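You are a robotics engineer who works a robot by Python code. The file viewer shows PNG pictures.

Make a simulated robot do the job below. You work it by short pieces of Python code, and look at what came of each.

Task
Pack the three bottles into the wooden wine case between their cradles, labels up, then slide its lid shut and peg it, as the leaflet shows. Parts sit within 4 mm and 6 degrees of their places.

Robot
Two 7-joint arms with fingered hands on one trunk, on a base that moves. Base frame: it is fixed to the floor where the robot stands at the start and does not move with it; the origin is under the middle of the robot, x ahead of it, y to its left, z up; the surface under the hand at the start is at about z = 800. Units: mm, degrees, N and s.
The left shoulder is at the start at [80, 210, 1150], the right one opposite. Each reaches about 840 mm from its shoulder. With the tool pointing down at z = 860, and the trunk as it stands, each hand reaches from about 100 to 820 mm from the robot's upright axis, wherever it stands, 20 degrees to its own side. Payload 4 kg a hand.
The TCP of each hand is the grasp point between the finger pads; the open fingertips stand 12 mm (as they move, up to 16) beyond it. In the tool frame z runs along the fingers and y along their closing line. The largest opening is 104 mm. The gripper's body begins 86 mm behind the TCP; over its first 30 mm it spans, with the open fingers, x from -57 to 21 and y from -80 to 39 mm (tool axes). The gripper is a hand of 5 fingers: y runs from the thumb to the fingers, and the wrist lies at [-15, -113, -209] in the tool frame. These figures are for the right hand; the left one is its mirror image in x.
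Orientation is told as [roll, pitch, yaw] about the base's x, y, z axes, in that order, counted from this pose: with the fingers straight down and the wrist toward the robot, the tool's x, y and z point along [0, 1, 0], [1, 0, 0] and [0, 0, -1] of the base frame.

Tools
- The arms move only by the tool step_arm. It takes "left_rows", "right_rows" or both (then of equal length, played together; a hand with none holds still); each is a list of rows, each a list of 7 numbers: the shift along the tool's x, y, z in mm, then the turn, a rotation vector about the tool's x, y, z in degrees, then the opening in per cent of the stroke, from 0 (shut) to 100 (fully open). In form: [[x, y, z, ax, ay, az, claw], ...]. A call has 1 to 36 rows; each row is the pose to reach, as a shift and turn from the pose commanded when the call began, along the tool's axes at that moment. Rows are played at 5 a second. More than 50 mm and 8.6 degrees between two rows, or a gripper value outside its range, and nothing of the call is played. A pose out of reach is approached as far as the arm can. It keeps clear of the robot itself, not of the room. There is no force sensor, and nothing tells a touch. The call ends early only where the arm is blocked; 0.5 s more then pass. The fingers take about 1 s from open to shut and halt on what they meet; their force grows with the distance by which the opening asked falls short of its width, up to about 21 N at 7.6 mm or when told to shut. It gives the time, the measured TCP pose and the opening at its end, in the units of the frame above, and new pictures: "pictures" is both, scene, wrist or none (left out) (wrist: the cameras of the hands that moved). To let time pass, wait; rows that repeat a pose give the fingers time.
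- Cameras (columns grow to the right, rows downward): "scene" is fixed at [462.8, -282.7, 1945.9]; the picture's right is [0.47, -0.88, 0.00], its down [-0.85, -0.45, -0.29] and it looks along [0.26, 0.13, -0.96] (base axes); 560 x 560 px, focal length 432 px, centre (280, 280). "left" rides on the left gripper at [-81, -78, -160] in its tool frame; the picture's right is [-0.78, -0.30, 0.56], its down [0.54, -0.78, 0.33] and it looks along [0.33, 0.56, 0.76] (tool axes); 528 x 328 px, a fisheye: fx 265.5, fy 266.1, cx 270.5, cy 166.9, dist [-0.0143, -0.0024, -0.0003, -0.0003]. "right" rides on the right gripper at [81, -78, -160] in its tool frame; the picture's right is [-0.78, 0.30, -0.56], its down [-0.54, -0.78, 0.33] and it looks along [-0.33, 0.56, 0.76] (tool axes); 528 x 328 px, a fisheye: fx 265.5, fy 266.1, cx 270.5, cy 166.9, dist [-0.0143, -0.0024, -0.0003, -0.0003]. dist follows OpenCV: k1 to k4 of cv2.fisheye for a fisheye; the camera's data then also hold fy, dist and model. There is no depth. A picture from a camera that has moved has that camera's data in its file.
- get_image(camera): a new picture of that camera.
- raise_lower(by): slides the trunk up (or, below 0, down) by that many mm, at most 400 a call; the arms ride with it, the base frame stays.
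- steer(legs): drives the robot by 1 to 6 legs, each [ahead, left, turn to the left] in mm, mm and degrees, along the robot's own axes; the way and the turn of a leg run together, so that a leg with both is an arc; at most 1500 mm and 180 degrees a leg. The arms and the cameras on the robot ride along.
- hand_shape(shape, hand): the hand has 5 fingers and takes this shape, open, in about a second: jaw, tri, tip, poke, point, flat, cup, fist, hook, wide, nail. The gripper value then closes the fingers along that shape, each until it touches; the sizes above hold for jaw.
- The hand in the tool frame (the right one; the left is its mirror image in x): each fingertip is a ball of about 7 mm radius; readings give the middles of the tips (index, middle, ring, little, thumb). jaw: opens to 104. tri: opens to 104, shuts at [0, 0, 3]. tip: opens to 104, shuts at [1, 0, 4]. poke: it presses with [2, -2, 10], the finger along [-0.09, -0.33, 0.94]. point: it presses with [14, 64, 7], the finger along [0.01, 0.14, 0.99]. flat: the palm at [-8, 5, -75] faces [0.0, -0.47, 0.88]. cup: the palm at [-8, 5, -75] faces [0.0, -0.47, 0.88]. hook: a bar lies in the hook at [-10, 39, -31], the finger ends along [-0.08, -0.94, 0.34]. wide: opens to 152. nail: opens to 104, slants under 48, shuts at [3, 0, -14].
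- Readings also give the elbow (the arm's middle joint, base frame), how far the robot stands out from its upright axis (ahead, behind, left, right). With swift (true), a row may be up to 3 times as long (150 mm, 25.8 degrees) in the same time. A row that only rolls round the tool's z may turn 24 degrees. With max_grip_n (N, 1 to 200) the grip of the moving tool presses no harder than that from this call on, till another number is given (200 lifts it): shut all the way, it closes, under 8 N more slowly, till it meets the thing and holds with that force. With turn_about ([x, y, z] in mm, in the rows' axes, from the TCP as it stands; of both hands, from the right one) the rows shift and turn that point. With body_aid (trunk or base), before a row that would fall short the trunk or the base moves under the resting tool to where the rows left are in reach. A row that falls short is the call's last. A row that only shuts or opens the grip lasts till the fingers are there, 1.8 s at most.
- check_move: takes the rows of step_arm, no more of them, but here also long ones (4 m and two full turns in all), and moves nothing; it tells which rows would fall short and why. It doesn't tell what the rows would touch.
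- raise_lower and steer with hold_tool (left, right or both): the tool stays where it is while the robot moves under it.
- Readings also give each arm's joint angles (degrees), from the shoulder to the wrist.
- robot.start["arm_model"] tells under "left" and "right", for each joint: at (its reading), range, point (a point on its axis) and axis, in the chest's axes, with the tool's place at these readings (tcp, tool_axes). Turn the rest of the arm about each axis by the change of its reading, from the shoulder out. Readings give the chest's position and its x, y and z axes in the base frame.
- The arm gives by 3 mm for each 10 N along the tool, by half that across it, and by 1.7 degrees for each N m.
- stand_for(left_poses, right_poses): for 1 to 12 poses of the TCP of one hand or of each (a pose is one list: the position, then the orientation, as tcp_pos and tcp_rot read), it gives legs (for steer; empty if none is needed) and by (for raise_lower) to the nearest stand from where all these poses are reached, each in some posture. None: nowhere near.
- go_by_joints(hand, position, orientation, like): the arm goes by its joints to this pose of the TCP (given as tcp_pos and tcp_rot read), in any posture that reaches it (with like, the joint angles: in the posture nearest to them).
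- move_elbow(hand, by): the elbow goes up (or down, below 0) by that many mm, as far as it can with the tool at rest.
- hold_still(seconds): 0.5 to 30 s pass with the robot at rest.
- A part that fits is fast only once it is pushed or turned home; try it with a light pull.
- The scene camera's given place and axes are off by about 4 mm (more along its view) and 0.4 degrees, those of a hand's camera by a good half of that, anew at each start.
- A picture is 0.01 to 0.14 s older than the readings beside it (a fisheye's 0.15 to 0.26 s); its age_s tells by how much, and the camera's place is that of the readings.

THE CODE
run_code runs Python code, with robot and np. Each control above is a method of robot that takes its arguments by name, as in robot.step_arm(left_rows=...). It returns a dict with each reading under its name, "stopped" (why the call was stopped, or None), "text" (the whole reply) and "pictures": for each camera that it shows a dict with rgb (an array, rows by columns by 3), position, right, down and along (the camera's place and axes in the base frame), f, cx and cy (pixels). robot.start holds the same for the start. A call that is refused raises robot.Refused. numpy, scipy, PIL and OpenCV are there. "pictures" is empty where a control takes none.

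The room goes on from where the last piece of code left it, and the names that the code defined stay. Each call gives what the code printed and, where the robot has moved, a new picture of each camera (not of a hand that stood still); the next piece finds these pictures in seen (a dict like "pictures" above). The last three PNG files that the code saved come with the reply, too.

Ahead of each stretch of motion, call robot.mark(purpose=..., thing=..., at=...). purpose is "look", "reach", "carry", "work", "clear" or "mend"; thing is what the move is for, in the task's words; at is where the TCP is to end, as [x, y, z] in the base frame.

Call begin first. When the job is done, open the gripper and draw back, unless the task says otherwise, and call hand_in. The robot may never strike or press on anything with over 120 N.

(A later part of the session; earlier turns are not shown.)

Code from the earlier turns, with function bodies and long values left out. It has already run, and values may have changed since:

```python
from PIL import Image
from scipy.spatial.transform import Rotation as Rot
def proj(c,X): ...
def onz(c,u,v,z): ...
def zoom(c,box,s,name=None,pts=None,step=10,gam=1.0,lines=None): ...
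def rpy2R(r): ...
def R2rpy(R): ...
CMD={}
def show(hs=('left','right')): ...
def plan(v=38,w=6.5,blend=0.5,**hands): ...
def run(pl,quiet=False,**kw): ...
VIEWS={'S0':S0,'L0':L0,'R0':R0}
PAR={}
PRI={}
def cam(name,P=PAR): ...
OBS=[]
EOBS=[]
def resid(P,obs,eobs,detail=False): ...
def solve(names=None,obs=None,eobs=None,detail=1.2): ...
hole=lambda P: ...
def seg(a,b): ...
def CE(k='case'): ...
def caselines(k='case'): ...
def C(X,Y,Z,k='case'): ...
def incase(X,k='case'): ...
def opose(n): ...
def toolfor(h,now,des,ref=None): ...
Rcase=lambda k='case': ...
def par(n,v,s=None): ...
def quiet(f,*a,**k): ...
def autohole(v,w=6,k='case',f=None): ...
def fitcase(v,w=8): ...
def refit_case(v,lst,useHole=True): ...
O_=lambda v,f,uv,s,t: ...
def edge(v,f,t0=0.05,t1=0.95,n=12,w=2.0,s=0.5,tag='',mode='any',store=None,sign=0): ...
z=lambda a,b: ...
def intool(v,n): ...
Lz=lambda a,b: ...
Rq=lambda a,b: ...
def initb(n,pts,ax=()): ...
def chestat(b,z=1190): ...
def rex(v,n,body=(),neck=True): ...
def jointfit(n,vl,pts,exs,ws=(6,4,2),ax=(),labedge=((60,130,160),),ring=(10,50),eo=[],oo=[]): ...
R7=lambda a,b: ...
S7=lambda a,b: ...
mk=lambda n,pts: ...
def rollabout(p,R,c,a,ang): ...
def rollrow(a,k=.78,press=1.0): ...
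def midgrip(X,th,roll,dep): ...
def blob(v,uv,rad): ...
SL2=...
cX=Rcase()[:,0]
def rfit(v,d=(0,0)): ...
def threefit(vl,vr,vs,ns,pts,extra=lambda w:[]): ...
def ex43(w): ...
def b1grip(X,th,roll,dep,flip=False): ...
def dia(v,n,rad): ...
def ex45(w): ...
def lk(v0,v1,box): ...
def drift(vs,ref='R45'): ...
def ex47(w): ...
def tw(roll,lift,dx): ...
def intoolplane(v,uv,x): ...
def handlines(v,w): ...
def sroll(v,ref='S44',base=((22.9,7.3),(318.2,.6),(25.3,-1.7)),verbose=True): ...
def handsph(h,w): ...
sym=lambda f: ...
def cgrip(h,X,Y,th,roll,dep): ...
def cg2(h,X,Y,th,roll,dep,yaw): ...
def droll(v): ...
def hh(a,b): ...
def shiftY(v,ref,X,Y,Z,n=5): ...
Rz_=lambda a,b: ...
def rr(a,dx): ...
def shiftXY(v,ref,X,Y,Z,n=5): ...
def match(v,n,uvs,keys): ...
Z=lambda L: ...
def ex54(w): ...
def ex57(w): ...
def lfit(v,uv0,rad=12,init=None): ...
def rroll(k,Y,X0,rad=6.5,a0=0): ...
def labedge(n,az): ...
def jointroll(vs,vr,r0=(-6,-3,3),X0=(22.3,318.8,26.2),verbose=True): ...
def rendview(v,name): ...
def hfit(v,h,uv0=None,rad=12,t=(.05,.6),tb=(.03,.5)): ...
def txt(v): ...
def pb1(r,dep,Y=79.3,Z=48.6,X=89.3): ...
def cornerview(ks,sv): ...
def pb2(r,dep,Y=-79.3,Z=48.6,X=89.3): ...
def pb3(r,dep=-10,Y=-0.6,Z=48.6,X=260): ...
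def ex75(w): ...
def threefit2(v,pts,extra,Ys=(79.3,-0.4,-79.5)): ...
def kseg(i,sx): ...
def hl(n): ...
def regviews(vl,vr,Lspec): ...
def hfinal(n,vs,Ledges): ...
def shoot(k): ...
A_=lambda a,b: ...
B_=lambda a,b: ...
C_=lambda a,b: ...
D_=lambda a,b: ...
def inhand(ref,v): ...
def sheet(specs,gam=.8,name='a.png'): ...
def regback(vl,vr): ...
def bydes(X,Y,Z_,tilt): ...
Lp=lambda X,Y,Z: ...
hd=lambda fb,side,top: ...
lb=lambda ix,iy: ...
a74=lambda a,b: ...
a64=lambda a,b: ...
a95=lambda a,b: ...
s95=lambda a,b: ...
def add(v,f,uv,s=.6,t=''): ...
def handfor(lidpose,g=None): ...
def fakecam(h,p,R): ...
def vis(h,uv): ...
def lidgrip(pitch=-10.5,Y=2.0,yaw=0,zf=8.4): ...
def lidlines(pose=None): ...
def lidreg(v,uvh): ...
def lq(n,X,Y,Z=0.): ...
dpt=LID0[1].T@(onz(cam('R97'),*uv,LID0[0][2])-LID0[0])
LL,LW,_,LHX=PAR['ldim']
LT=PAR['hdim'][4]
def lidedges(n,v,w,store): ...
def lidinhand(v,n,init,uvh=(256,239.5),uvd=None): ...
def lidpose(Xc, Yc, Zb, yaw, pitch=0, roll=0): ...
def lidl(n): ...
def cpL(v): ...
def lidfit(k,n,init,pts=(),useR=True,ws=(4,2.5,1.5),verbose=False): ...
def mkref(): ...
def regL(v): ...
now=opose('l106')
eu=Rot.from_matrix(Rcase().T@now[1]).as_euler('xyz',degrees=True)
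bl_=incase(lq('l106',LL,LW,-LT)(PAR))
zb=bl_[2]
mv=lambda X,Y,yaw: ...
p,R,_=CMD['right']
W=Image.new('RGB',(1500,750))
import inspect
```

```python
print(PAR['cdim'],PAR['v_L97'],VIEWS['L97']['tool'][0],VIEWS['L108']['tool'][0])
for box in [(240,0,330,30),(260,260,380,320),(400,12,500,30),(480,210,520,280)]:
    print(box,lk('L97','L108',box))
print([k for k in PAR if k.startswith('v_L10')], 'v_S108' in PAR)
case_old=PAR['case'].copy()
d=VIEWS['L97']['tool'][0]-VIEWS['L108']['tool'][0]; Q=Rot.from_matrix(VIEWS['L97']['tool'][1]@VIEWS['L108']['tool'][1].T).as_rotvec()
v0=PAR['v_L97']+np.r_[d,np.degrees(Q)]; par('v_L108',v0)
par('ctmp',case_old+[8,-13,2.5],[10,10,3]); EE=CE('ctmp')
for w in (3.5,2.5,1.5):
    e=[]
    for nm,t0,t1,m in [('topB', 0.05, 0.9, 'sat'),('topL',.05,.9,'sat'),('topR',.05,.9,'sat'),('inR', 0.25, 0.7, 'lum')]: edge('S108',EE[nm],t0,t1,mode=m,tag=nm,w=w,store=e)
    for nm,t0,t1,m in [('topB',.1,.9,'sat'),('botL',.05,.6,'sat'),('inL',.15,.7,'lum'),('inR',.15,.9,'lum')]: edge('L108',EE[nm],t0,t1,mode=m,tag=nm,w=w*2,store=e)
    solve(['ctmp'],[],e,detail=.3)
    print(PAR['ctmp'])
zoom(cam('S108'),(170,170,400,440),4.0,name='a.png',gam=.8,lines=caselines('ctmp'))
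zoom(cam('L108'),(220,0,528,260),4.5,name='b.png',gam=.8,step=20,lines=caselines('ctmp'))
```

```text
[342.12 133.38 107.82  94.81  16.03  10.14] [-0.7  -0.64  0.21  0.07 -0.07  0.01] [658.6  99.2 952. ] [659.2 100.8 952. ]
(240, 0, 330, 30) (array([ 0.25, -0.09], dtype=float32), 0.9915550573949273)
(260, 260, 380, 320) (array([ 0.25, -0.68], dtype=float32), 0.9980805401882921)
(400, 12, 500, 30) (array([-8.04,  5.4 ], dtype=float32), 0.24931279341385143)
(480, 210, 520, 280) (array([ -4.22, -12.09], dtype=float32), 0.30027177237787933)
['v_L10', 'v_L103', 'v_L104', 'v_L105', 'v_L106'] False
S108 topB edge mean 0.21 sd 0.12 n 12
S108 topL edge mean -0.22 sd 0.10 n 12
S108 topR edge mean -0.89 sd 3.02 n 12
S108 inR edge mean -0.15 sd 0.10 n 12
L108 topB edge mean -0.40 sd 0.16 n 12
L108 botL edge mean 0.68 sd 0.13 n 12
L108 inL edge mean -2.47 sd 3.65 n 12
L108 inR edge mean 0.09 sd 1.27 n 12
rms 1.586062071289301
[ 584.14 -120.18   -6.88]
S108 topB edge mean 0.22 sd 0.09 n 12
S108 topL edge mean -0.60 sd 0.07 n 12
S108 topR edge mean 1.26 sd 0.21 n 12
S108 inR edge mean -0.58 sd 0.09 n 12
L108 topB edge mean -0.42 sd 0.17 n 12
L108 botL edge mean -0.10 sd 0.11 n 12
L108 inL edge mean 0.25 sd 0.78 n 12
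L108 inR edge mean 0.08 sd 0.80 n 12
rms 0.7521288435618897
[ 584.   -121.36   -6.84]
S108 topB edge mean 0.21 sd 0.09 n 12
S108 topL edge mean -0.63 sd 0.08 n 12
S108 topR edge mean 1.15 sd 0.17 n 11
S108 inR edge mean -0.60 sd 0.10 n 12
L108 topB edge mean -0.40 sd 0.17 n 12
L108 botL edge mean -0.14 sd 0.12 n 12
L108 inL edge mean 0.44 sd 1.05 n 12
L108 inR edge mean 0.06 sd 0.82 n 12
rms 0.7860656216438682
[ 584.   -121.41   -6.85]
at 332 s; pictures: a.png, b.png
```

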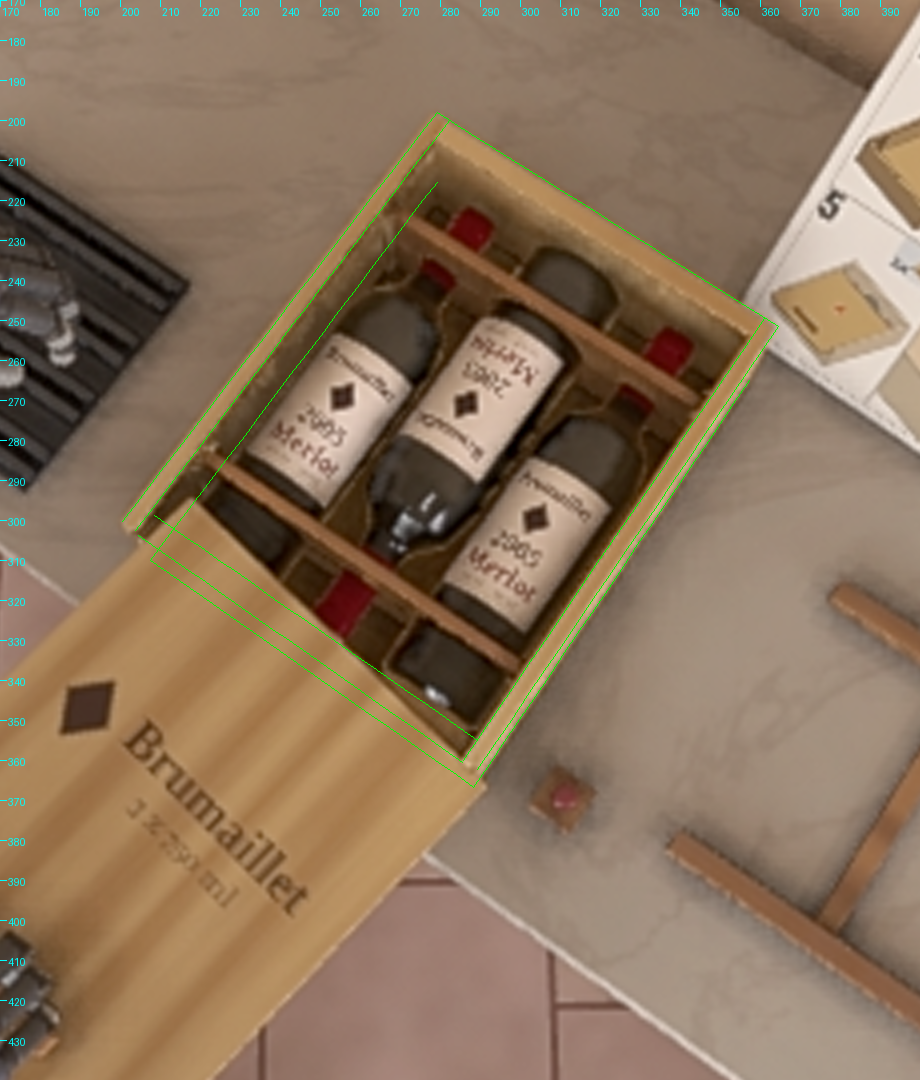

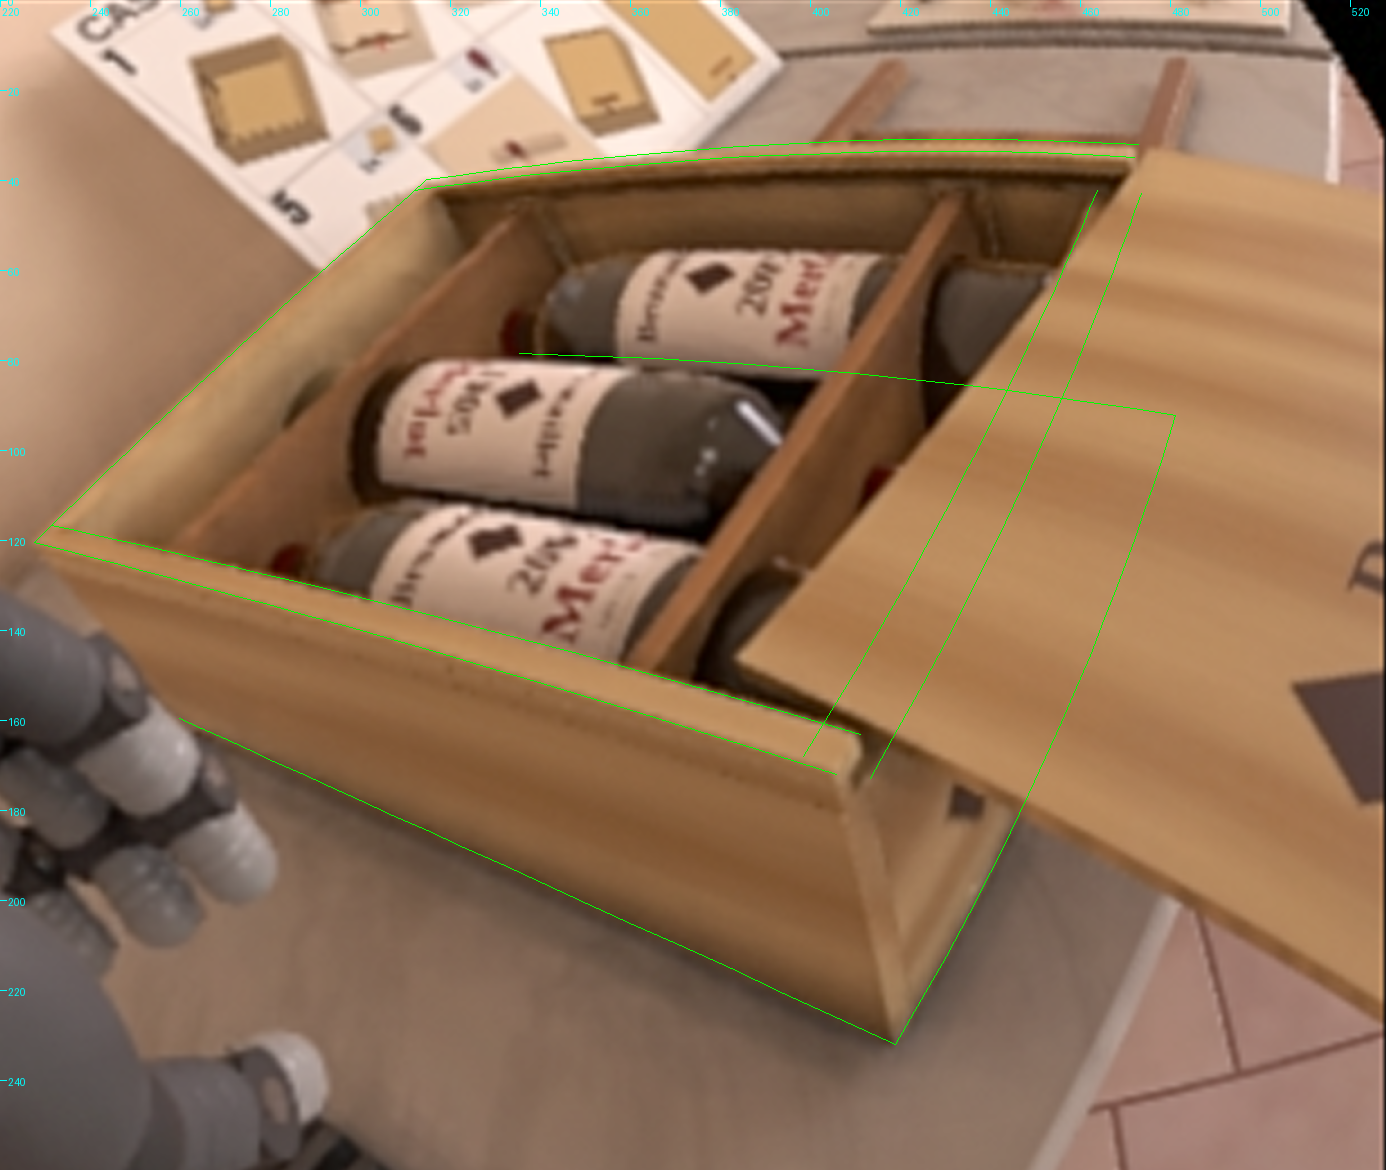

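```python
c97=cam('L97')
STAT=[]
for (u,v_,n_,z) in [(250,12,9,zt),(277,22,12,zt),(305,12,9,zt),(350,15,10,zt),(290,47,6,zt),(296,258,9,zt+10),(362,308,10,zt+10),(200,318,8,zt+10),(280,295,14,zt+10),(417,18,5,zt+15),(480,18,5,zt+15)]:
    X=onz(c97,np.array([u,v_],float),z); STAT.append((np.array(X).ravel(),np.array([u,v_],float),n_))
def regS(v,ref='L97',verbose=False):
    EOBS[:]=[o for o in EOBS if o[0]!=v]; OBS[:]=[o for o in OBS if o[0]!=v]
    d=VIEWS[ref]['tool'][0]-VIEWS[v]['tool'][0]; Q=Rot.from_matrix(VIEWS[ref]['tool'][1]@VIEWS[v]['tool'][1].T).as_rotvec()
    v0=PAR['v_'+ref]+np.r_[d,np.degrees(Q)]; par('v_'+v,v0); PRI['v_'+v]=(v0.copy(),np.array([1,1,1,.15,.15,.15]))
    oo=[]
    for X,uv,n_ in STAT:
        i,j=np.round(uv).astype(int)
        try: d,cc=lk(ref,v,(i-n_,max(0,j-n_),i+n_+1,j+n_+1))
        except Exception as ex: continue
        if verbose: print(uv,d,cc)
        if cc>.95 and np.abs(d).max()<3: oo.append(O_(v,lambda P,X=X:X,uv+d,.15,'ref'))
    quiet(solve,['v_'+v],oo,[],detail=False); print('regS',v,len(oo),(PAR['v_'+v]-v0).round(2),np.sqrt(np.mean(resid(PAR,oo,[])**2)).round(2))
regS('L108',verbose=True)
SCL=[('topB', 0.05, 0.9, 'sat'),('topL',.05,.9,'sat'),('botR',.05,.8,'sat'),('inR', 0.25, 0.7, 'lum')]
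LCL=[('topB',.1,.9,'sat'),('botL',.05,.6,'sat'),('inL',.15,.7,'lum'),('inR',.15,.9,'lum')]
def fitcase(k,init,scl=SCL,lcl=LCL,ws=(2.5,1.5),detail=.01):
    par('ctmp',init,[10,10,3]); EE=CE('ctmp')
    for w in ws:
        e=[]
        for nm,t0,t1,m in scl: edge('S%d'%k,EE[nm],t0,t1,mode=m,tag=nm,w=w,store=e)
        for nm,t0,t1,m in lcl: edge('L%d'%k,EE[nm],t0,t1,mode=m,tag=nm,w=w,store=e)
        quiet(solve,['ctmp'],[],e,detail=False)
    if detail: resid(PAR,[],e,detail)
    return PAR['ctmp'].copy()
newc=fitcase(108,PAR['ctmp']); print(newc)
print('S only',fitcase(108,newc,lcl=[],detail=0),'L only',fitcase(108,newc,scl=[],detail=0))
print('97: both',fitcase(97,case_old),case_old)
```

```text
Traceback (most recent call last):
  File "code248", line 3, in <module>
    for (u,v_,n_,z) in [(250,12,9,zt),(277,22,12,zt),(305,12,9,zt),(350,15,10,zt),(290,47,6,zt),(296,258,9,zt+10),(362,308,10,zt+10),(200,318,8,zt+10),(280,295,14,zt+10),(417,18,5,zt+15),(480,18,5,zt+15)]:
                                  ^^
NameError: name 'zt' is not defined
at 332 s; pictures: none, as the robot has not moved
```

```python
zt_=C(0,0,0)[2]; print(zt_)
c97=cam('L97')
STAT=[]
for (u,v_,n_,z) in [(250,12,9,0),(277,22,12,0),(305,12,9,0),(350,15,10,0),(290,47,6,0),(296,258,9,10),(362,308,10,10),(200,318,8,10),(280,295,14,10),(417,18,5,15),(480,18,5,15)]:
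    X=onz(c97,np.array([u,v_],float),z+zt_); STAT.append((np.array(X).ravel(),np.array([u,v_],float),n_))
def regS(v,ref='L97',verbose=False):
    EOBS[:]=[o for o in EOBS if o[0]!=v]; OBS[:]=[o for o in OBS if o[0]!=v]
    d=VIEWS[ref]['tool'][0]-VIEWS[v]['tool'][0]; Q=Rot.from_matrix(VIEWS[ref]['tool'][1]@VIEWS[v]['tool'][1].T).as_rotvec()
    v0=PAR['v_'+ref]+np.r_[d,np.degrees(Q)]; par('v_'+v,v0); PRI['v_'+v]=(v0.copy(),np.array([1,1,1,.15,.15,.15]))
    oo=[]
    for X,uv,n_ in STAT:
        i,j=np.round(uv).astype(int)
        try: d,cc=lk(ref,v,(i-n_,max(0,j-n_),i+n_+1,j+n_+1))
        except Exception as ex: continue
        if verbose: print(uv,d,cc)
        if cc>.95 and np.abs(d).max()<3: oo.append(O_(v,lambda P,X=X:X,uv+d,.15,'ref'))
    quiet(solve,['v_'+v],oo,[],detail=False); print('regS',v,len(oo),(PAR['v_'+v]-v0).round(2),np.sqrt(np.mean(resid(PAR,oo,[])**2)).round(2))
regS('L108',verbose=True)
SCL=[('topB', 0.05, 0.9, 'sat'),('topL',.05,.9,'sat'),('botR',.05,.8,'sat'),('inR', 0.25, 0.7, 'lum')]
LCL=[('topB',.1,.9,'sat'),('botL',.05,.6,'sat'),('inL',.15,.7,'lum'),('inR',.15,.9,'lum')]
def fitcase(k,init,scl=SCL,lcl=LCL,ws=(2.5,1.5),detail=.01):
    par('ctmp',init,[10,10,3]); EE=CE('ctmp')
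    for w in ws:
        e=[]
        for nm,t0,t1,m in scl: edge('S%d'%k,EE[nm],t0,t1,mode=m,tag=nm,w=w,store=e)
        for nm,t0,t1,m in lcl: edge('L%d'%k,EE[nm],t0,t1,mode=m,tag=nm,w=w,store=e)
        quiet(solve,['ctmp'],[],e,detail=False)
    if detail: resid(PAR,[],e,detail)
    return PAR['ctmp'].copy()
newc=fitcase(108,PAR['ctmp']); print(newc)
print('S only',fitcase(108,newc,lcl=[],detail=0),'L only',fitcase(108,newc,scl=[],detail=0))
print('97: both',fitcase(97,case_old),case_old)
```

```text
802.2329169109682
Traceback (most recent call last):
  File "code249", line 5, in <module>
    X=onz(c97,np.array([u,v_],float),z+zt_); STAT.append((np.array(X).ravel(),np.array([u,v_],float),n_))
TypeError: onz() missing 1 required positional argument: 'z'
at 332 s; pictures: none, as the robot has not moved
```

```python
STAT=[]
for (u,v_,n_,z) in [(250,12,9,0),(277,22,12,0),(305,12,9,0),(350,15,10,0),(290,47,6,0),(296,258,9,10),(362,308,10,10),(200,318,8,10),(280,295,14,10),(417,18,5,15),(480,18,5,15)]:
    X=onz(c97,u,v_,z+zt_); STAT.append((np.array(X).ravel(),np.array([u,v_],float),n_))
def regS(v,ref='L97',verbose=False):
    EOBS[:]=[o for o in EOBS if o[0]!=v]; OBS[:]=[o for o in OBS if o[0]!=v]
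    d=VIEWS[ref]['tool'][0]-VIEWS[v]['tool'][0]; Q=Rot.from_matrix(VIEWS[ref]['tool'][1]@VIEWS[v]['tool'][1].T).as_rotvec()
    v0=PAR['v_'+ref]+np.r_[d,np.degrees(Q)]; par('v_'+v,v0); PRI['v_'+v]=(v0.copy(),np.array([1,1,1,.15,.15,.15]))
    oo=[]
    for X,uv,n_ in STAT:
        i,j=np.round(uv).astype(int)
        try: d,cc=lk(ref,v,(i-n_,max(0,j-n_),i+n_+1,j+n_+1))
        except Exception as ex: continue
        if verbose: print(uv,d,cc)
        if cc>.95 and np.abs(d).max()<3: oo.append(O_(v,lambda P,X=X:X,uv+d,.15,'ref'))
    quiet(solve,['v_'+v],oo,[],detail=False); print('regS',v,len(oo),(PAR['v_'+v]-v0).round(2),np.sqrt(np.mean(resid(PAR,oo,[])**2)).round(2))
regS('L108',verbose=True)
SCL=[('topB', 0.05, 0.9, 'sat'),('topL',.05,.9,'sat'),('botR',.05,.8,'sat'),('inR', 0.25, 0.7, 'lum')]
LCL=[('topB',.1,.9,'sat'),('botL',.05,.6,'sat'),('inL',.15,.7,'lum'),('inR',.15,.9,'lum')]
def fitcase(k,init,scl=SCL,lcl=LCL,ws=(2.5,1.5),detail=.01):
    par('ctmp',init,[10,10,3]); EE=CE('ctmp')
    for w in ws:
        e=[]
        for nm,t0,t1,m in scl: edge('S%d'%k,EE[nm],t0,t1,mode=m,tag=nm,w=w,store=e)
        for nm,t0,t1,m in lcl: edge('L%d'%k,EE[nm],t0,t1,mode=m,tag=nm,w=w,store=e)
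        quiet(solve,['ctmp'],[],e,detail=False)
    if detail: resid(PAR,[],e,detail)
    return PAR['ctmp'].copy()
newc=fitcase(108,PAR['ctmp']); print(newc)
print('S only',fitcase(108,newc,lcl=[],detail=0),'L only',fitcase(108,newc,scl=[],detail=0))
print([k for k in VIEWS if k[0]=='S'][-14:])
print('103: both',fitcase(103,case_old),case_old)
```

```text
[250.  12.] [ 0.34 -0.19] 0.9956083124347748
[277.  22.] [ 0.24 -0.08] 0.9971758156777201
[305.  12.] [ 0.17 -0.01] 0.9991075677610639
[350.  15.] [0.16 0.05] 0.9990163199012206
[290.  47.] [ 0.22 -0.16] 0.9965027492279921
[296. 258.] [ 0.27 -0.51] 0.9861279693587188
[362. 308.] [ 0.4  -0.72] 0.9956043191522461
[200. 318.] [-1.12  0.76] 0.99791020770907
[280. 295.] [-1.93  1.55] 0.9902235684779412
[417.  18.] [nan nan] 0
[480.  18.] [nan nan] 0
regS L108 9 [-0.22  0.22 -2.64 -0.23  0.14 -0.04] 3.94
S108 topB edge mean -0.24 sd 0.05 n 12
S108 topL edge mean -0.11 sd 0.04 n 12
S108 botR edge mean 0.20 sd 0.09 n 12
S108 inR edge mean -0.04 sd 0.06 n 12
L108 topB edge mean 0.48 sd 0.15 n 12
L108 botL edge mean 0.40 sd 0.16 n 12
L108 inL edge mean -0.30 sd 0.31 n 12
L108 inR edge mean -0.27 sd 0.85 n 12
[ 582.83 -120.29   -6.71]
S only [ 583.51 -120.55   -6.64] L only [ 580.24 -119.78   -6.78]
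['S90', 'S91', 'S92', 'S93', 'S95', 'S96', 'S97', 'S100', 'S103', 'S104', 'S105', 'S106', 'S107', 'S108']
S103 topB edge mean 0.02 sd 0.04 n 12
S103 topL edge mean -0.21 sd 0.05 n 12
S103 botR edge mean 0.14 sd 0.08 n 12
S103 inR edge mean -0.24 sd 0.05 n 12
L103 topB edge mean -0.03 sd 0.15 n 12
L103 botL edge mean 0.14 sd 0.14 n 12
L103 inL edge mean 0.06 sd 0.26 n 12
L103 inR edge mean -0.00 sd 0.13 n 11
103: both [ 578.81 -103.95   -9.45] [ 578.32 -104.34   -9.36]
at 332 s; pictures: none, as the robot has not moved
```

```python
STAT=STAT[:7]
regS('L108')
newc=fitcase(108,PAR['ctmp']); print(newc)
print('S only',fitcase(108,newc,lcl=[],detail=0),'L only',fitcase(108,newc,scl=[],detail=0))
print('103 S only',fitcase(103,case_old,lcl=[],detail=0),'L only',fitcase(103,case_old,scl=[],detail=0))
print([ (k,PAR[k]) for k in PAR if k.startswith('lid') or k.startswith('l1')][-8:])
cv=sheet([('L108',370,130,60),('L108',445,15,60),('S108',190,280,40),('S108',265,340,40),('R108',240,10,50),('R108',335,60,60)])
```

```text
regS L108 7 [-1.67  1.02 -0.22 -0.12  0.15 -0.02] 0.52
S108 topB edge mean 0.21 sd 0.94 n 7
S108 topL edge mean -0.10 sd 0.87 n 8
S108 botR edge mean 0.07 sd 0.63 n 6
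S108 inR edge mean -0.32 sd 0.82 n 6
L108 topB edge mean -0.32 sd 0.59 n 10
L108 botL edge mean 0.00 sd 0.56 n 6
L108 inL edge mean 0.27 sd 0.84 n 6
L108 inR edge mean -0.11 sd 0.73 n 11
[ 582.9  -102.71  -10.53]
S only [ 583.16 -101.04  -11.14] L only [ 585.92 -102.77  -11.22]
103 S only [ 578.75 -103.84   -9.38] L only [ 579.13 -103.81   -9.59]
[('lid', array([ 513.52, -482.45,   -7.25])), ('l100', array([ 511.75, -482.38,  834.19,   -1.21,    1.43,   -9.05])), ('l101', array([ 511.8 , -482.39,  833.89,   -1.45,    0.67,   -9.18])), ('l102', array([ 511.91, -482.54,  833.64,   -1.34,    0.56,   -9.16])), ('l103', array([257.82, -39.68, 929.  ,   0.67,   0.9 , -12.63])), ('l104', array([260.2 , -40.78, 904.93,   0.12,   0.48, -14.72])), ('l105', array([260.22, -40.33, 904.06,   0.21,   0.29, -14.81])), ('l106', array([264.3 , -30.92, 901.9 ,   0.26,  -0.42, -13.1 ]))]
at 332 s; pictures: a.png
```

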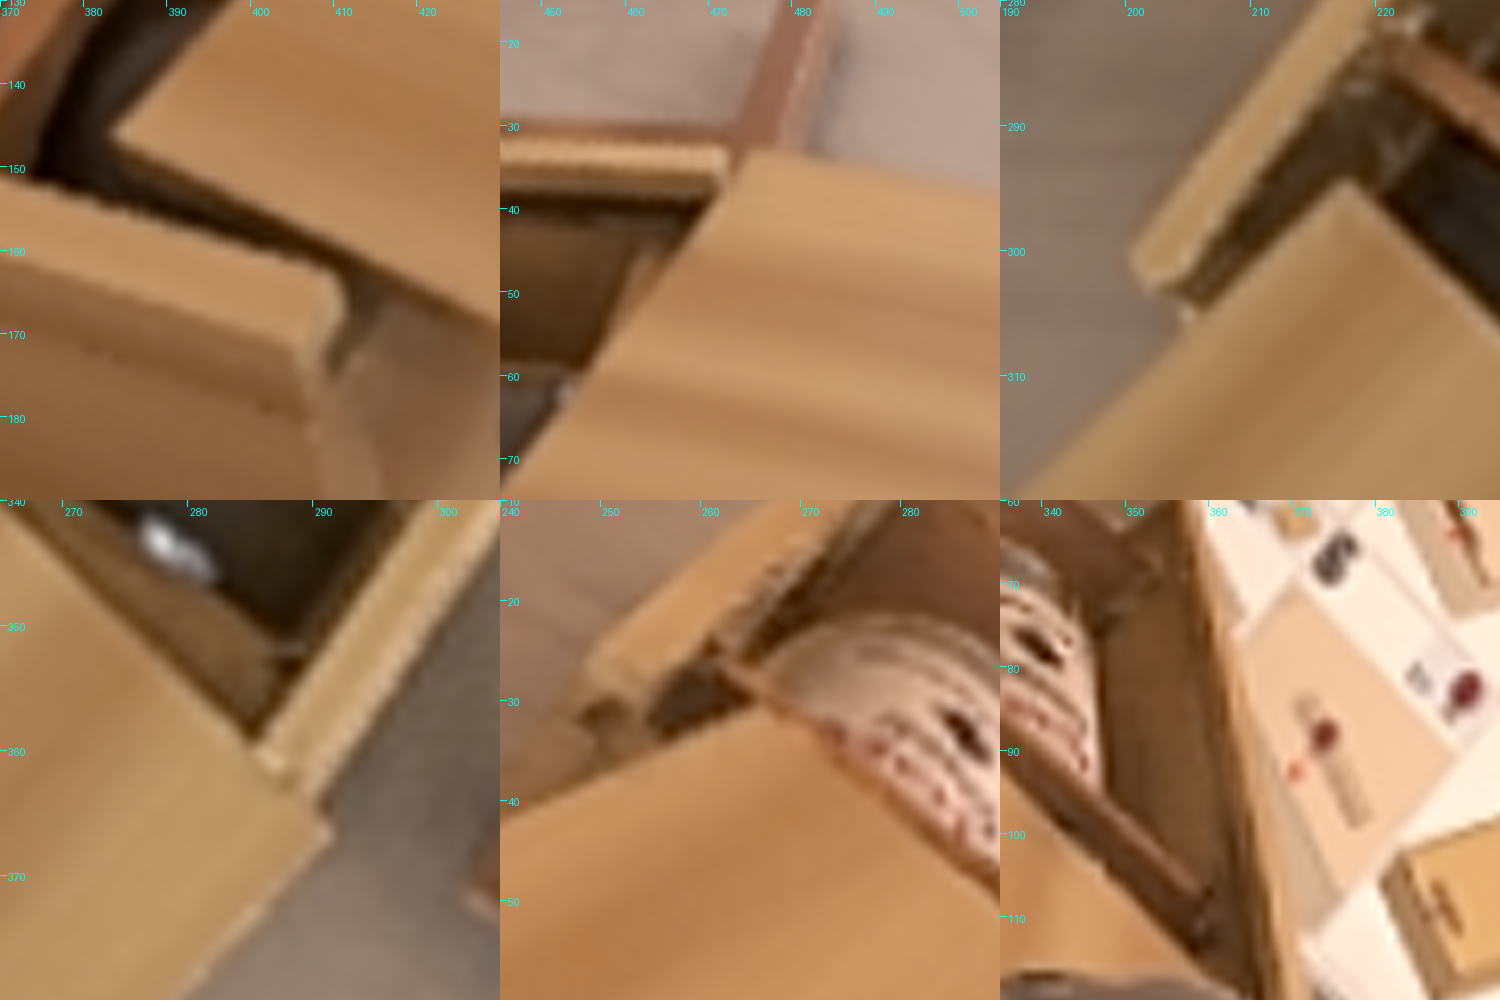

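```python
newc=fitcase(108,np.array([583.5,-120.5,-6.7])); print(newc)
print('S only',fitcase(108,newc,lcl=[],detail=0),'L only',fitcase(108,newc,scl=[],detail=0))
PAR['case']=newc-np.array([0.45,0.4,-0.09])
cX,cY=Rcase()[:,0].copy(),Rcase()[:,1].copy()
def lidfit2(k,n,init,pts=(),dR=None,ws=(3,2,1.5),verbose=True,ledges=True,useR=True,skip=()):
    vl,vr,vs_='L%d'%k,'R%d'%k,'S%d'%k
    par('v_'+vr,np.zeros(6)); PRI['v_'+vr]=(np.zeros(6),np.array([1.5,1.5,1.5,.2,.2,.2]))
    par(n,init,[10,10,10,4,4,4]); oo=[O_(v,lq(n,*a),uv,.5,'c') for v,a,uv in pts]
    if dR is not None: oo+=[O_(vr,lq(n,*dpt[:2]),blob(vr,blob(vr,dR,17),16),.3,'dR')]
    if oo: quiet(solve,[n],oo,[])
    for w in ws:
        o2=oo+[O_(vs_,lq(n,*dpt[:2]),blob(vs_,proj(cam(vs_),lq(n,*dpt[:2])(PAR)),11),.2,'dS')]
        e2=[]
        def ed(v,a,b,t0,t1,mode,tag,w,s=.5):
            if tag not in skip: edge(v,seg(lq(n,*a),lq(n,*b)),t0,t1,mode=mode,tag=tag,w=w,store=e2,s=s)
        ed(vs_,(0,LW),(LL,LW),.05,.8,'any','sL',min(w,2),.3)
        ed(vs_,(0,-LW),(LL,-LW),.25,.8,'any','sR',min(w,2),.3)
        ed(vs_,(0,LW),(0,-LW),.03,.3,'any','sF1',min(w,2),.3)
        ed(vs_,(0,LW),(0,-LW),.72,.97,'any','sF2',min(w,2),.3)
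        if ledges:
            ed(vl,(LL,LW),(LL,-LW),.02,.1,'any','lB1',w)
            ed(vl,(LL,LW),(LL,-LW),.35,.9,'any','lB2',w)
            ed(vl,(LL,LW,-LT),(0,LW,-LT),.18,.3,'sat','lLb',w)
            ed(vl,(LL,LW),(0,LW),.02,.3,'lum','lLt',min(w,2))
            ed(vl,(LL,-LW),(0,-LW),.05,.2,'sat','lR',w)
        NM=[n]
        if useR:
            ed(vr,(0,LW),(LL,LW),.03,.35,'sat','rL',w)
            ed(vr,(0,LW,-LT),(0,-LW,-LT),.03,.42,'sat','rF',w)
            NM+=['v_'+vr]
        SD=quiet(solve,NM,o2,e2,detail=False)
    if verbose: resid(PAR,o2,e2,.3)
    r=resid(PAR,o2,e2); p,R=opose(n)
    print('rms %.2f'%np.sqrt(np.mean(r**2)),'euler',Rot.from_matrix(Rcase().T@R).as_euler('xyz',degrees=True),'sd',SD[n].round(2),'vR',PAR['v_'+vr])
    for nm,a in (('BL',(LL,LW)),('BR',(LL,-LW)),('FL',(0,LW)),('FR',(0,-LW))): print(nm,incase(lq(n,*a,-LT)(PAR)),end='  ')
    print()
pts=[('L108',(LL,LW),cv[0](110,130)),('L108',(LL,-LW),cv[1](752,148)),('S108',(LL,LW),cv[2](1345,181)),('S108',(LL,-LW),cv[3](333,832)),('R108',(0,LW),(100,127))]
lidfit2(108,'l108',PAR['l106']+[20,0,0,0,0,-6],pts,dR=(258,75))
zoom(cam('L108'),(350,0,528,240),5,name='b.png',gam=.8,step=20,lines=lidl('l108'))
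zoom(cam('S108'),(90,270,330,520),4.5,name='a.png',gam=.8,step=20,lines=lidl('l108'))
```

```text
S108 topB edge mean 0.00 sd 0.05 n 12
S108 topL edge mean -0.21 sd 0.05 n 12
S108 botR edge mean 0.09 sd 0.09 n 12
S108 inR edge mean -0.17 sd 0.05 n 12
L108 topB edge mean 0.00 sd 0.15 n 12
L108 botL edge mean 0.17 sd 0.16 n 12
L108 inL edge mean 0.08 sd 0.33 n 12
L108 inR edge mean -0.15 sd 0.10 n 9
[ 583.48 -120.69   -6.69]
S only [ 583.45 -120.58   -6.63] L only [ 583.4  -120.59   -6.81]
L108 c [-0.01  0.72]
L108 c [ 0.44 -0.06]
S108 c [ 0.34 -0.32]
S108 c [ 0.43 -0.1 ]
R108 c [ 0.49 -0.3 ]
S108 sL edge mean -0.01 sd 0.42 n 11
S108 sR edge mean 0.30 sd 0.07 n 12
S108 sF1 edge mean -0.03 sd 0.16 n 12
S108 sF2 edge mean 0.20 sd 0.09 n 12
L108 lB1 edge mean -0.16 sd 0.05 n 12
L108 lB2 edge mean -0.25 sd 0.15 n 12
L108 lLb edge mean 0.16 sd 0.07 n 11
L108 lLt edge mean 0.26 sd 0.07 n 12
L108 lR edge mean 0.20 sd 0.06 n 12
R108 rL edge mean -0.04 sd 0.11 n 12
R108 rF edge mean -0.14 sd 0.08 n 12
rms 0.43 euler [-0.32 -0.39 -9.59] sd [0.24 0.38 1.08 0.11 0.22 0.09] vR [-0.13  1.2  -1.21 -0.   -0.01  0.16]
BL [ 39.67 109.1   95.6 ]  BR [  -3.11 -144.05   97.01]  FL [-281.3   163.33   93.4 ]  FR [-324.08  -89.83   94.81]
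at 332 s; pictures: b.png, a.png
```

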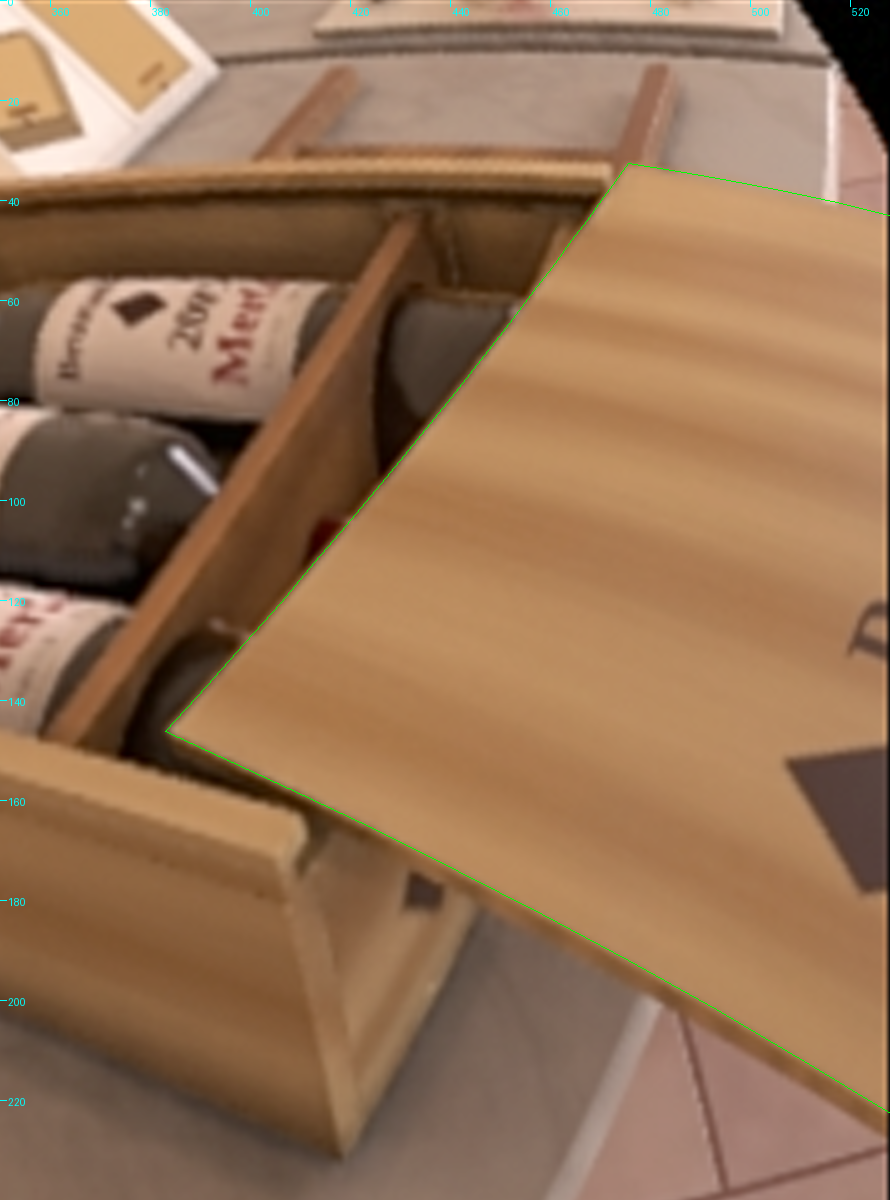

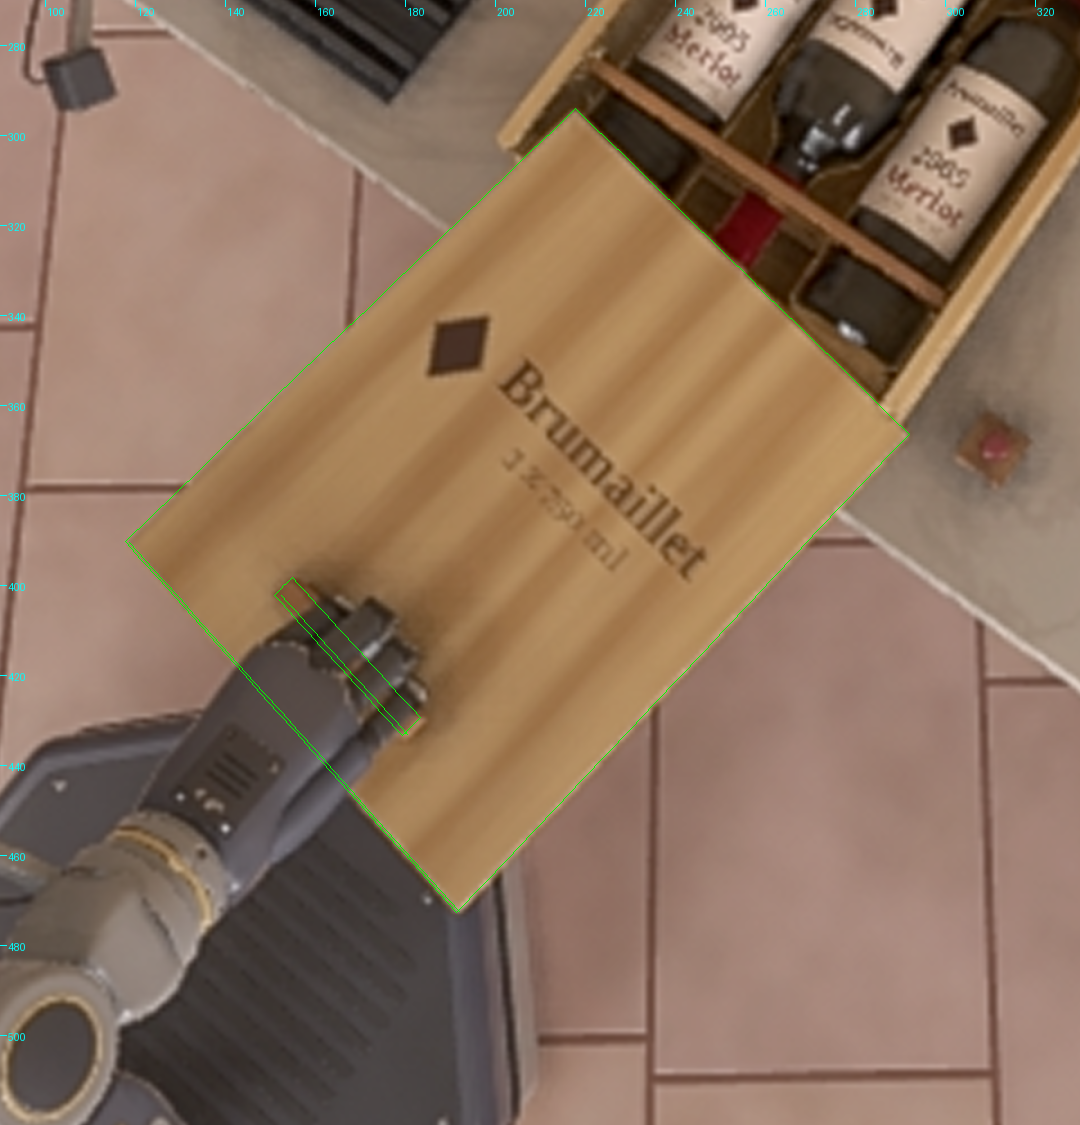

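```python
def inhand(k):
    p,R=opose('l%d'%k); pm,Rm=VIEWS['R%d'%k]['tool']
    Rn=Rm@rpy2R([0,-10.5,0]).T
    print(k,'hand',pm,R2rpy(Rm).round(2),'TCP in lid',R.T@(pm-p),'lid in hand',Rot.from_matrix(Rn.T@R).as_euler('xyz',degrees=True),'tips in lid',[ (R.T@(pm+Rm@np.array(t)-p)).round(1).tolist() for t in VIEWS['R%d'%k]['tips']])
for k in (100,101,102,103,104,105,106,108):
    try: inhand(k)
    except Exception as ex: print(k,ex)
print(VIEWS['R108']['tips']); show()
for k in (105,106,107,108): print(k,blob('R%d'%k,blob('R%d'%k,(250,70),17),16))
print(CMD['right'][0],R2rpy(CMD['right'][1]),CMD['right'][2])
```

```text
100 hand [ 537.2 -485.   838.9] [ 0.2 -9.8 -7. ] TCP in lid [25.41  1.3   5.38] lid in hand [-1.39  0.73 -2.09] tips in lid [[57.4, 7.7, 8.0], [58.2, -9.7, 8.4], [58.1, -25.2, 10.8], [51.3, -40.9, 20.6], [-4.0, 1.3, -3.7]]
101 hand [ 537.2 -485.   838.9] [ 0.2 -9.8 -7. ] TCP in lid [25.43  1.34  5.35] lid in hand [-1.62 -0.03 -2.22] tips in lid [[57.5, 7.8, 7.5], [58.3, -9.6, 7.9], [58.3, -25.1, 10.2], [51.6, -40.8, 20.1], [-4.1, 1.3, -3.4]]
102 hand [ 537.2 -485.   838.9] [ 0.2 -9.8 -7. ] TCP in lid [25.3   1.46  5.55] lid in hand [-1.51 -0.15 -2.19] tips in lid [[57.4, 7.9, 7.6], [58.2, -9.5, 8.0], [58.2, -24.9, 10.4], [51.5, -40.7, 20.3], [-4.2, 1.5, -3.1]]
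103 hand [284.1 -43.  934.5] [  1.5 -11.1 -11.6] TCP in lid [26.28  2.57  5.89] lid in hand [-0.82  1.47 -1.34] tips in lid [[57.0, 8.9, 8.5], [57.8, -7.8, 8.5], [57.8, -23.7, 12.3], [51.4, -39.8, 21.9], [-3.4, 1.4, -3.1]]
104 hand [284.9 -45.6 910.7] [  0.8 -11.2 -11.6] TCP in lid [25.07  1.62  5.98] lid in hand [-0.7   1.14 -3.28] tips in lid [[55.5, 8.6, 7.8], [57.0, -7.7, 8.4], [57.0, -25.1, 12.0], [51.7, -39.8, 21.9], [-4.7, 1.8, -3.2]]
105 hand [284.9 -45.6 910.7] [  0.8 -11.2 -11.6] TCP in lid [25.18  1.24  6.76] lid in hand [-0.62  0.94 -3.37] tips in lid [[55.6, 8.2, 8.5], [57.1, -8.0, 9.1], [57.2, -25.4, 12.8], [51.9, -40.1, 22.7], [-4.7, 1.4, -2.3]]
106 hand [289.5 -35.6 910.8] [  0.7 -11.4  -9.3] TCP in lid [25.66  1.2   8.71] lid in hand [-0.49  0.43 -3.93] tips in lid [[56.3, 9.4, 10.6], [57.7, -7.7, 10.8], [58.0, -25.1, 14.5], [52.9, -39.9, 24.5], [-4.5, 0.3, -0.5]]
108 hand [313.2 -57.6 910.4] [  0.8 -11.1  -6.1] TCP in lid [27.85 -0.12  8.  ] lid in hand [ -1.19   0.07 -10.23] tips in lid [[56.1, 10.3, 9.5], [57.6, -4.4, 9.6], [58.4, -21.6, 12.5], [59.5, -38.1, 23.2], [-3.3, -4.5, -1.0]]
[[5.3, 29.4, 4.2], [-9.5, 28.3, 3.6], [-26.5, 26.7, -0.1], [-42.7, 27.0, -11.2], [1.1, -32.6, 3.0]]
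t 331.7 stopped None base [-74.5, 40.3, -8.8] chest [-68.8, 44.2, 1189.5]
left [659.2 100.8 952. ] [-8.0, -19.8, -38.5] w 21.3 | meas-cmd [ 1.52  0.32 -0.23] [ 0.12  0.16 -0.5 ] 
   q [-8.5, 58.5, 40.8, 55.7, 15.4, -75.3, -53.8] elbow [273.8, 151.1, 1022.1]
right [313.2 -57.6 910.4] [0.8, -11.1, -6.1] w 42.5 | meas-cmd [-2.13  4.99  2.79] [ 0.43  0.33 -0.27] 
   q [35.9, 22.1, -87.6, 126.0, -15.3, -95.6, 49.5] elbow [41.0, -268.7, 910.8]
105 (np.float64(243.90117041820793), np.float64(66.96474480549584))
106 (np.float64(245.18230572239), np.float64(67.5650271592462))
107 (np.float64(257.5297555880278), np.float64(74.22591578093487))
108 (np.float64(258.5745989943541), np.float64(74.87296583950452))
[315.33 -62.59 907.61] [  0.4  -11.47  -5.75] 0
at 332 s; pictures: none, as the robot has not moved
```

```python
par('cold',case_old)
for k in (104,105,106):
    n='l%d'%k
    print(k,[incase(lq(n,*a,-LT)(PAR),'cold').round(1).tolist() for a in ((LL,LW),(LL,-LW),(0,LW),(0,-LW))])
res=[]
for v in VIEWS:
    if 'hand' not in VIEWS[v]: continue
    try: c=cam(v)
    except Exception: continue
    for side in (1,-1):
        X=C(0,side*126,98,'cold'); d=X-c['position']; 
        if d@c['along']<=0: continue
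        uv=proj(c,X)
        if 8<uv[0]<520 and 8<uv[1]<320: res.append((np.linalg.norm(d).round(0),v,side,np.round(uv).tolist(),incase(c['position'],'cold').round(0).tolist()))
res.sort(key=lambda r:r[0])
for r in res[:50]: print(r)
```

```text
104 [[11.8, 108.4, 94.3], [-12.2, -147.2, 93.8], [-312.3, 138.8, 97.1], [-336.3, -116.8, 96.6]]
105 [[11.9, 108.3, 94.8], [-12.5, -147.3, 93.8], [-312.1, 139.3, 96.4], [-336.5, -116.3, 95.5]]
106 [[11.5, 128.3, 96.7], [-5.3, -127.9, 95.6], [-313.4, 149.5, 94.4], [-330.1, -106.7, 93.2]]
(np.float64(154.0), 'L86', -1, [493.0, 181.0], [-11.0, -76.0, 243.0])
(np.float64(164.0), 'L10', -1, [518.0, 161.0], [-21.0, -50.0, 241.0])
(np.float64(182.0), 'L85', -1, [482.0, 194.0], [-12.0, -77.0, 272.0])
(np.float64(184.0), 'R71', 1, [203.0, 71.0], [-17.0, -45.0, 165.0])
(np.float64(185.0), 'R69', 1, [200.0, 72.0], [-16.0, -41.0, 177.0])
(np.float64(186.0), 'R52', 1, [204.0, 75.0], [-20.0, -45.0, 169.0])
(np.float64(186.0), 'R79', 1, [204.0, 70.0], [-17.0, -45.0, 168.0])
(np.float64(187.0), 'R68', 1, [201.0, 72.0], [-16.0, -46.0, 169.0])
(np.float64(190.0), 'L49', -1, [334.0, 74.0], [-22.0, 50.0, 168.0])
(np.float64(191.0), 'R67', 1, [198.0, 74.0], [-15.0, -55.0, 157.0])
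(np.float64(192.0), 'L61', -1, [339.0, 73.0], [-19.0, 57.0, 153.0])
(np.float64(192.0), 'R70', 1, [199.0, 76.0], [-17.0, -58.0, 152.0])
(np.float64(193.0), 'L9', -1, [506.0, 184.0], [-20.0, -50.0, 274.0])
(np.float64(195.0), 'R53', 1, [197.0, 79.0], [-17.0, -62.0, 147.0])
(np.float64(196.0), 'L8', -1, [504.0, 185.0], [-21.0, -39.0, 272.0])
(np.float64(196.0), 'L87', -1, [478.0, 199.0], [-11.0, -78.0, 288.0])
(np.float64(204.0), 'L60', -1, [352.0, 96.0], [-23.0, 62.0, 174.0])
(np.float64(204.0), 'R66', 1, [185.0, 101.0], [-21.0, -59.0, 180.0])
(np.float64(205.0), 'R78', 1, [184.0, 98.0], [-18.0, -64.0, 174.0])
(np.float64(207.0), 'L74', -1, [348.0, 94.0], [-24.0, 57.0, 192.0])
(np.float64(208.0), 'L73', -1, [352.0, 92.0], [-21.0, 66.0, 173.0])
(np.float64(212.0), 'R51', 1, [185.0, 106.0], [-24.0, -55.0, 206.0])
(np.float64(212.0), 'L84', -1, [475.0, 202.0], [-12.0, -76.0, 304.0])
(np.float64(217.0), 'L5', -1, [503.0, 242.0], [-0.0, -66.0, 306.0])
(np.float64(217.0), 'L83', -1, [473.0, 216.0], [-12.0, -78.0, 309.0])
(np.float64(219.0), 'L4', -1, [503.0, 242.0], [-1.0, -65.0, 308.0])
(np.float64(221.0), 'L7', -1, [494.0, 192.0], [-21.0, -35.0, 299.0])
(np.float64(228.0), 'L3', -1, [494.0, 196.0], [-15.0, -55.0, 314.0])
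(np.float64(228.0), 'L96', -1, [496.0, 120.0], [-42.0, -21.0, 296.0])
(np.float64(230.0), 'L97', 1, [403.0, 187.0], [-98.0, 226.0, 280.0])
(np.float64(230.0), 'L100', 1, [404.0, 187.0], [-97.0, 227.0, 280.0])
(np.float64(230.0), 'L108', 1, [404.0, 187.0], [-99.0, 227.0, 280.0])
(np.float64(231.0), 'L103', 1, [404.0, 187.0], [-99.0, 227.0, 281.0])
(np.float64(231.0), 'L104', 1, [403.0, 186.0], [-99.0, 227.0, 281.0])
(np.float64(231.0), 'L105', 1, [403.0, 186.0], [-99.0, 227.0, 281.0])
(np.float64(231.0), 'L106', 1, [404.0, 187.0], [-99.0, 227.0, 281.0])
(np.float64(231.0), 'L107', 1, [406.0, 185.0], [-97.0, 230.0, 280.0])
(np.float64(235.0), 'L6', -1, [488.0, 194.0], [-24.0, -33.0, 313.0])
(np.float64(236.0), 'L64', -1, [369.0, 118.0], [-25.0, 59.0, 242.0])
(np.float64(249.0), 'L96', 1, [257.0, 300.0], [-42.0, -21.0, 296.0])
(np.float64(273.0), 'L14', -1, [514.0, 137.0], [-64.0, -5.0, 335.0])
(np.float64(278.0), 'L14', 1, [285.0, 241.0], [-64.0, -5.0, 335.0])
(np.float64(283.0), 'L5', 1, [231.0, 312.0], [-0.0, -66.0, 306.0])
(np.float64(284.0), 'L4', 1, [232.0, 312.0], [-1.0, -65.0, 308.0])
(np.float64(316.0), 'L33', 1, [38.0, 165.0], [248.0, -34.0, 210.0])
(np.float64(316.0), 'L34', 1, [34.0, 163.0], [252.0, -31.0, 206.0])
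(np.float64(339.0), 'L32', -1, [239.0, 275.0], [243.0, -24.0, 311.0])
(np.float64(347.0), 'R25', 1, [280.0, 268.0], [258.0, 32.0, 310.0])
(np.float64(347.0), 'R26', 1, [267.0, 271.0], [284.0, 53.0, 285.0])
(np.float64(349.0), 'R1', -1, [85.0, 124.0], [-18.0, -290.0, 405.0])
at 332 s; pictures: none, as the robot has not moved
```

```python
sp=[('R71',203,71),('R67',198,74),('R53',197,79),('L49',334,74),('L61',339,73),('L86',493,181)]
cv=sheet([(v,u-25,w-25,50) for v,u,w in sp],gam=.7)
```

```text
at 332 s; pictures: a.png
```

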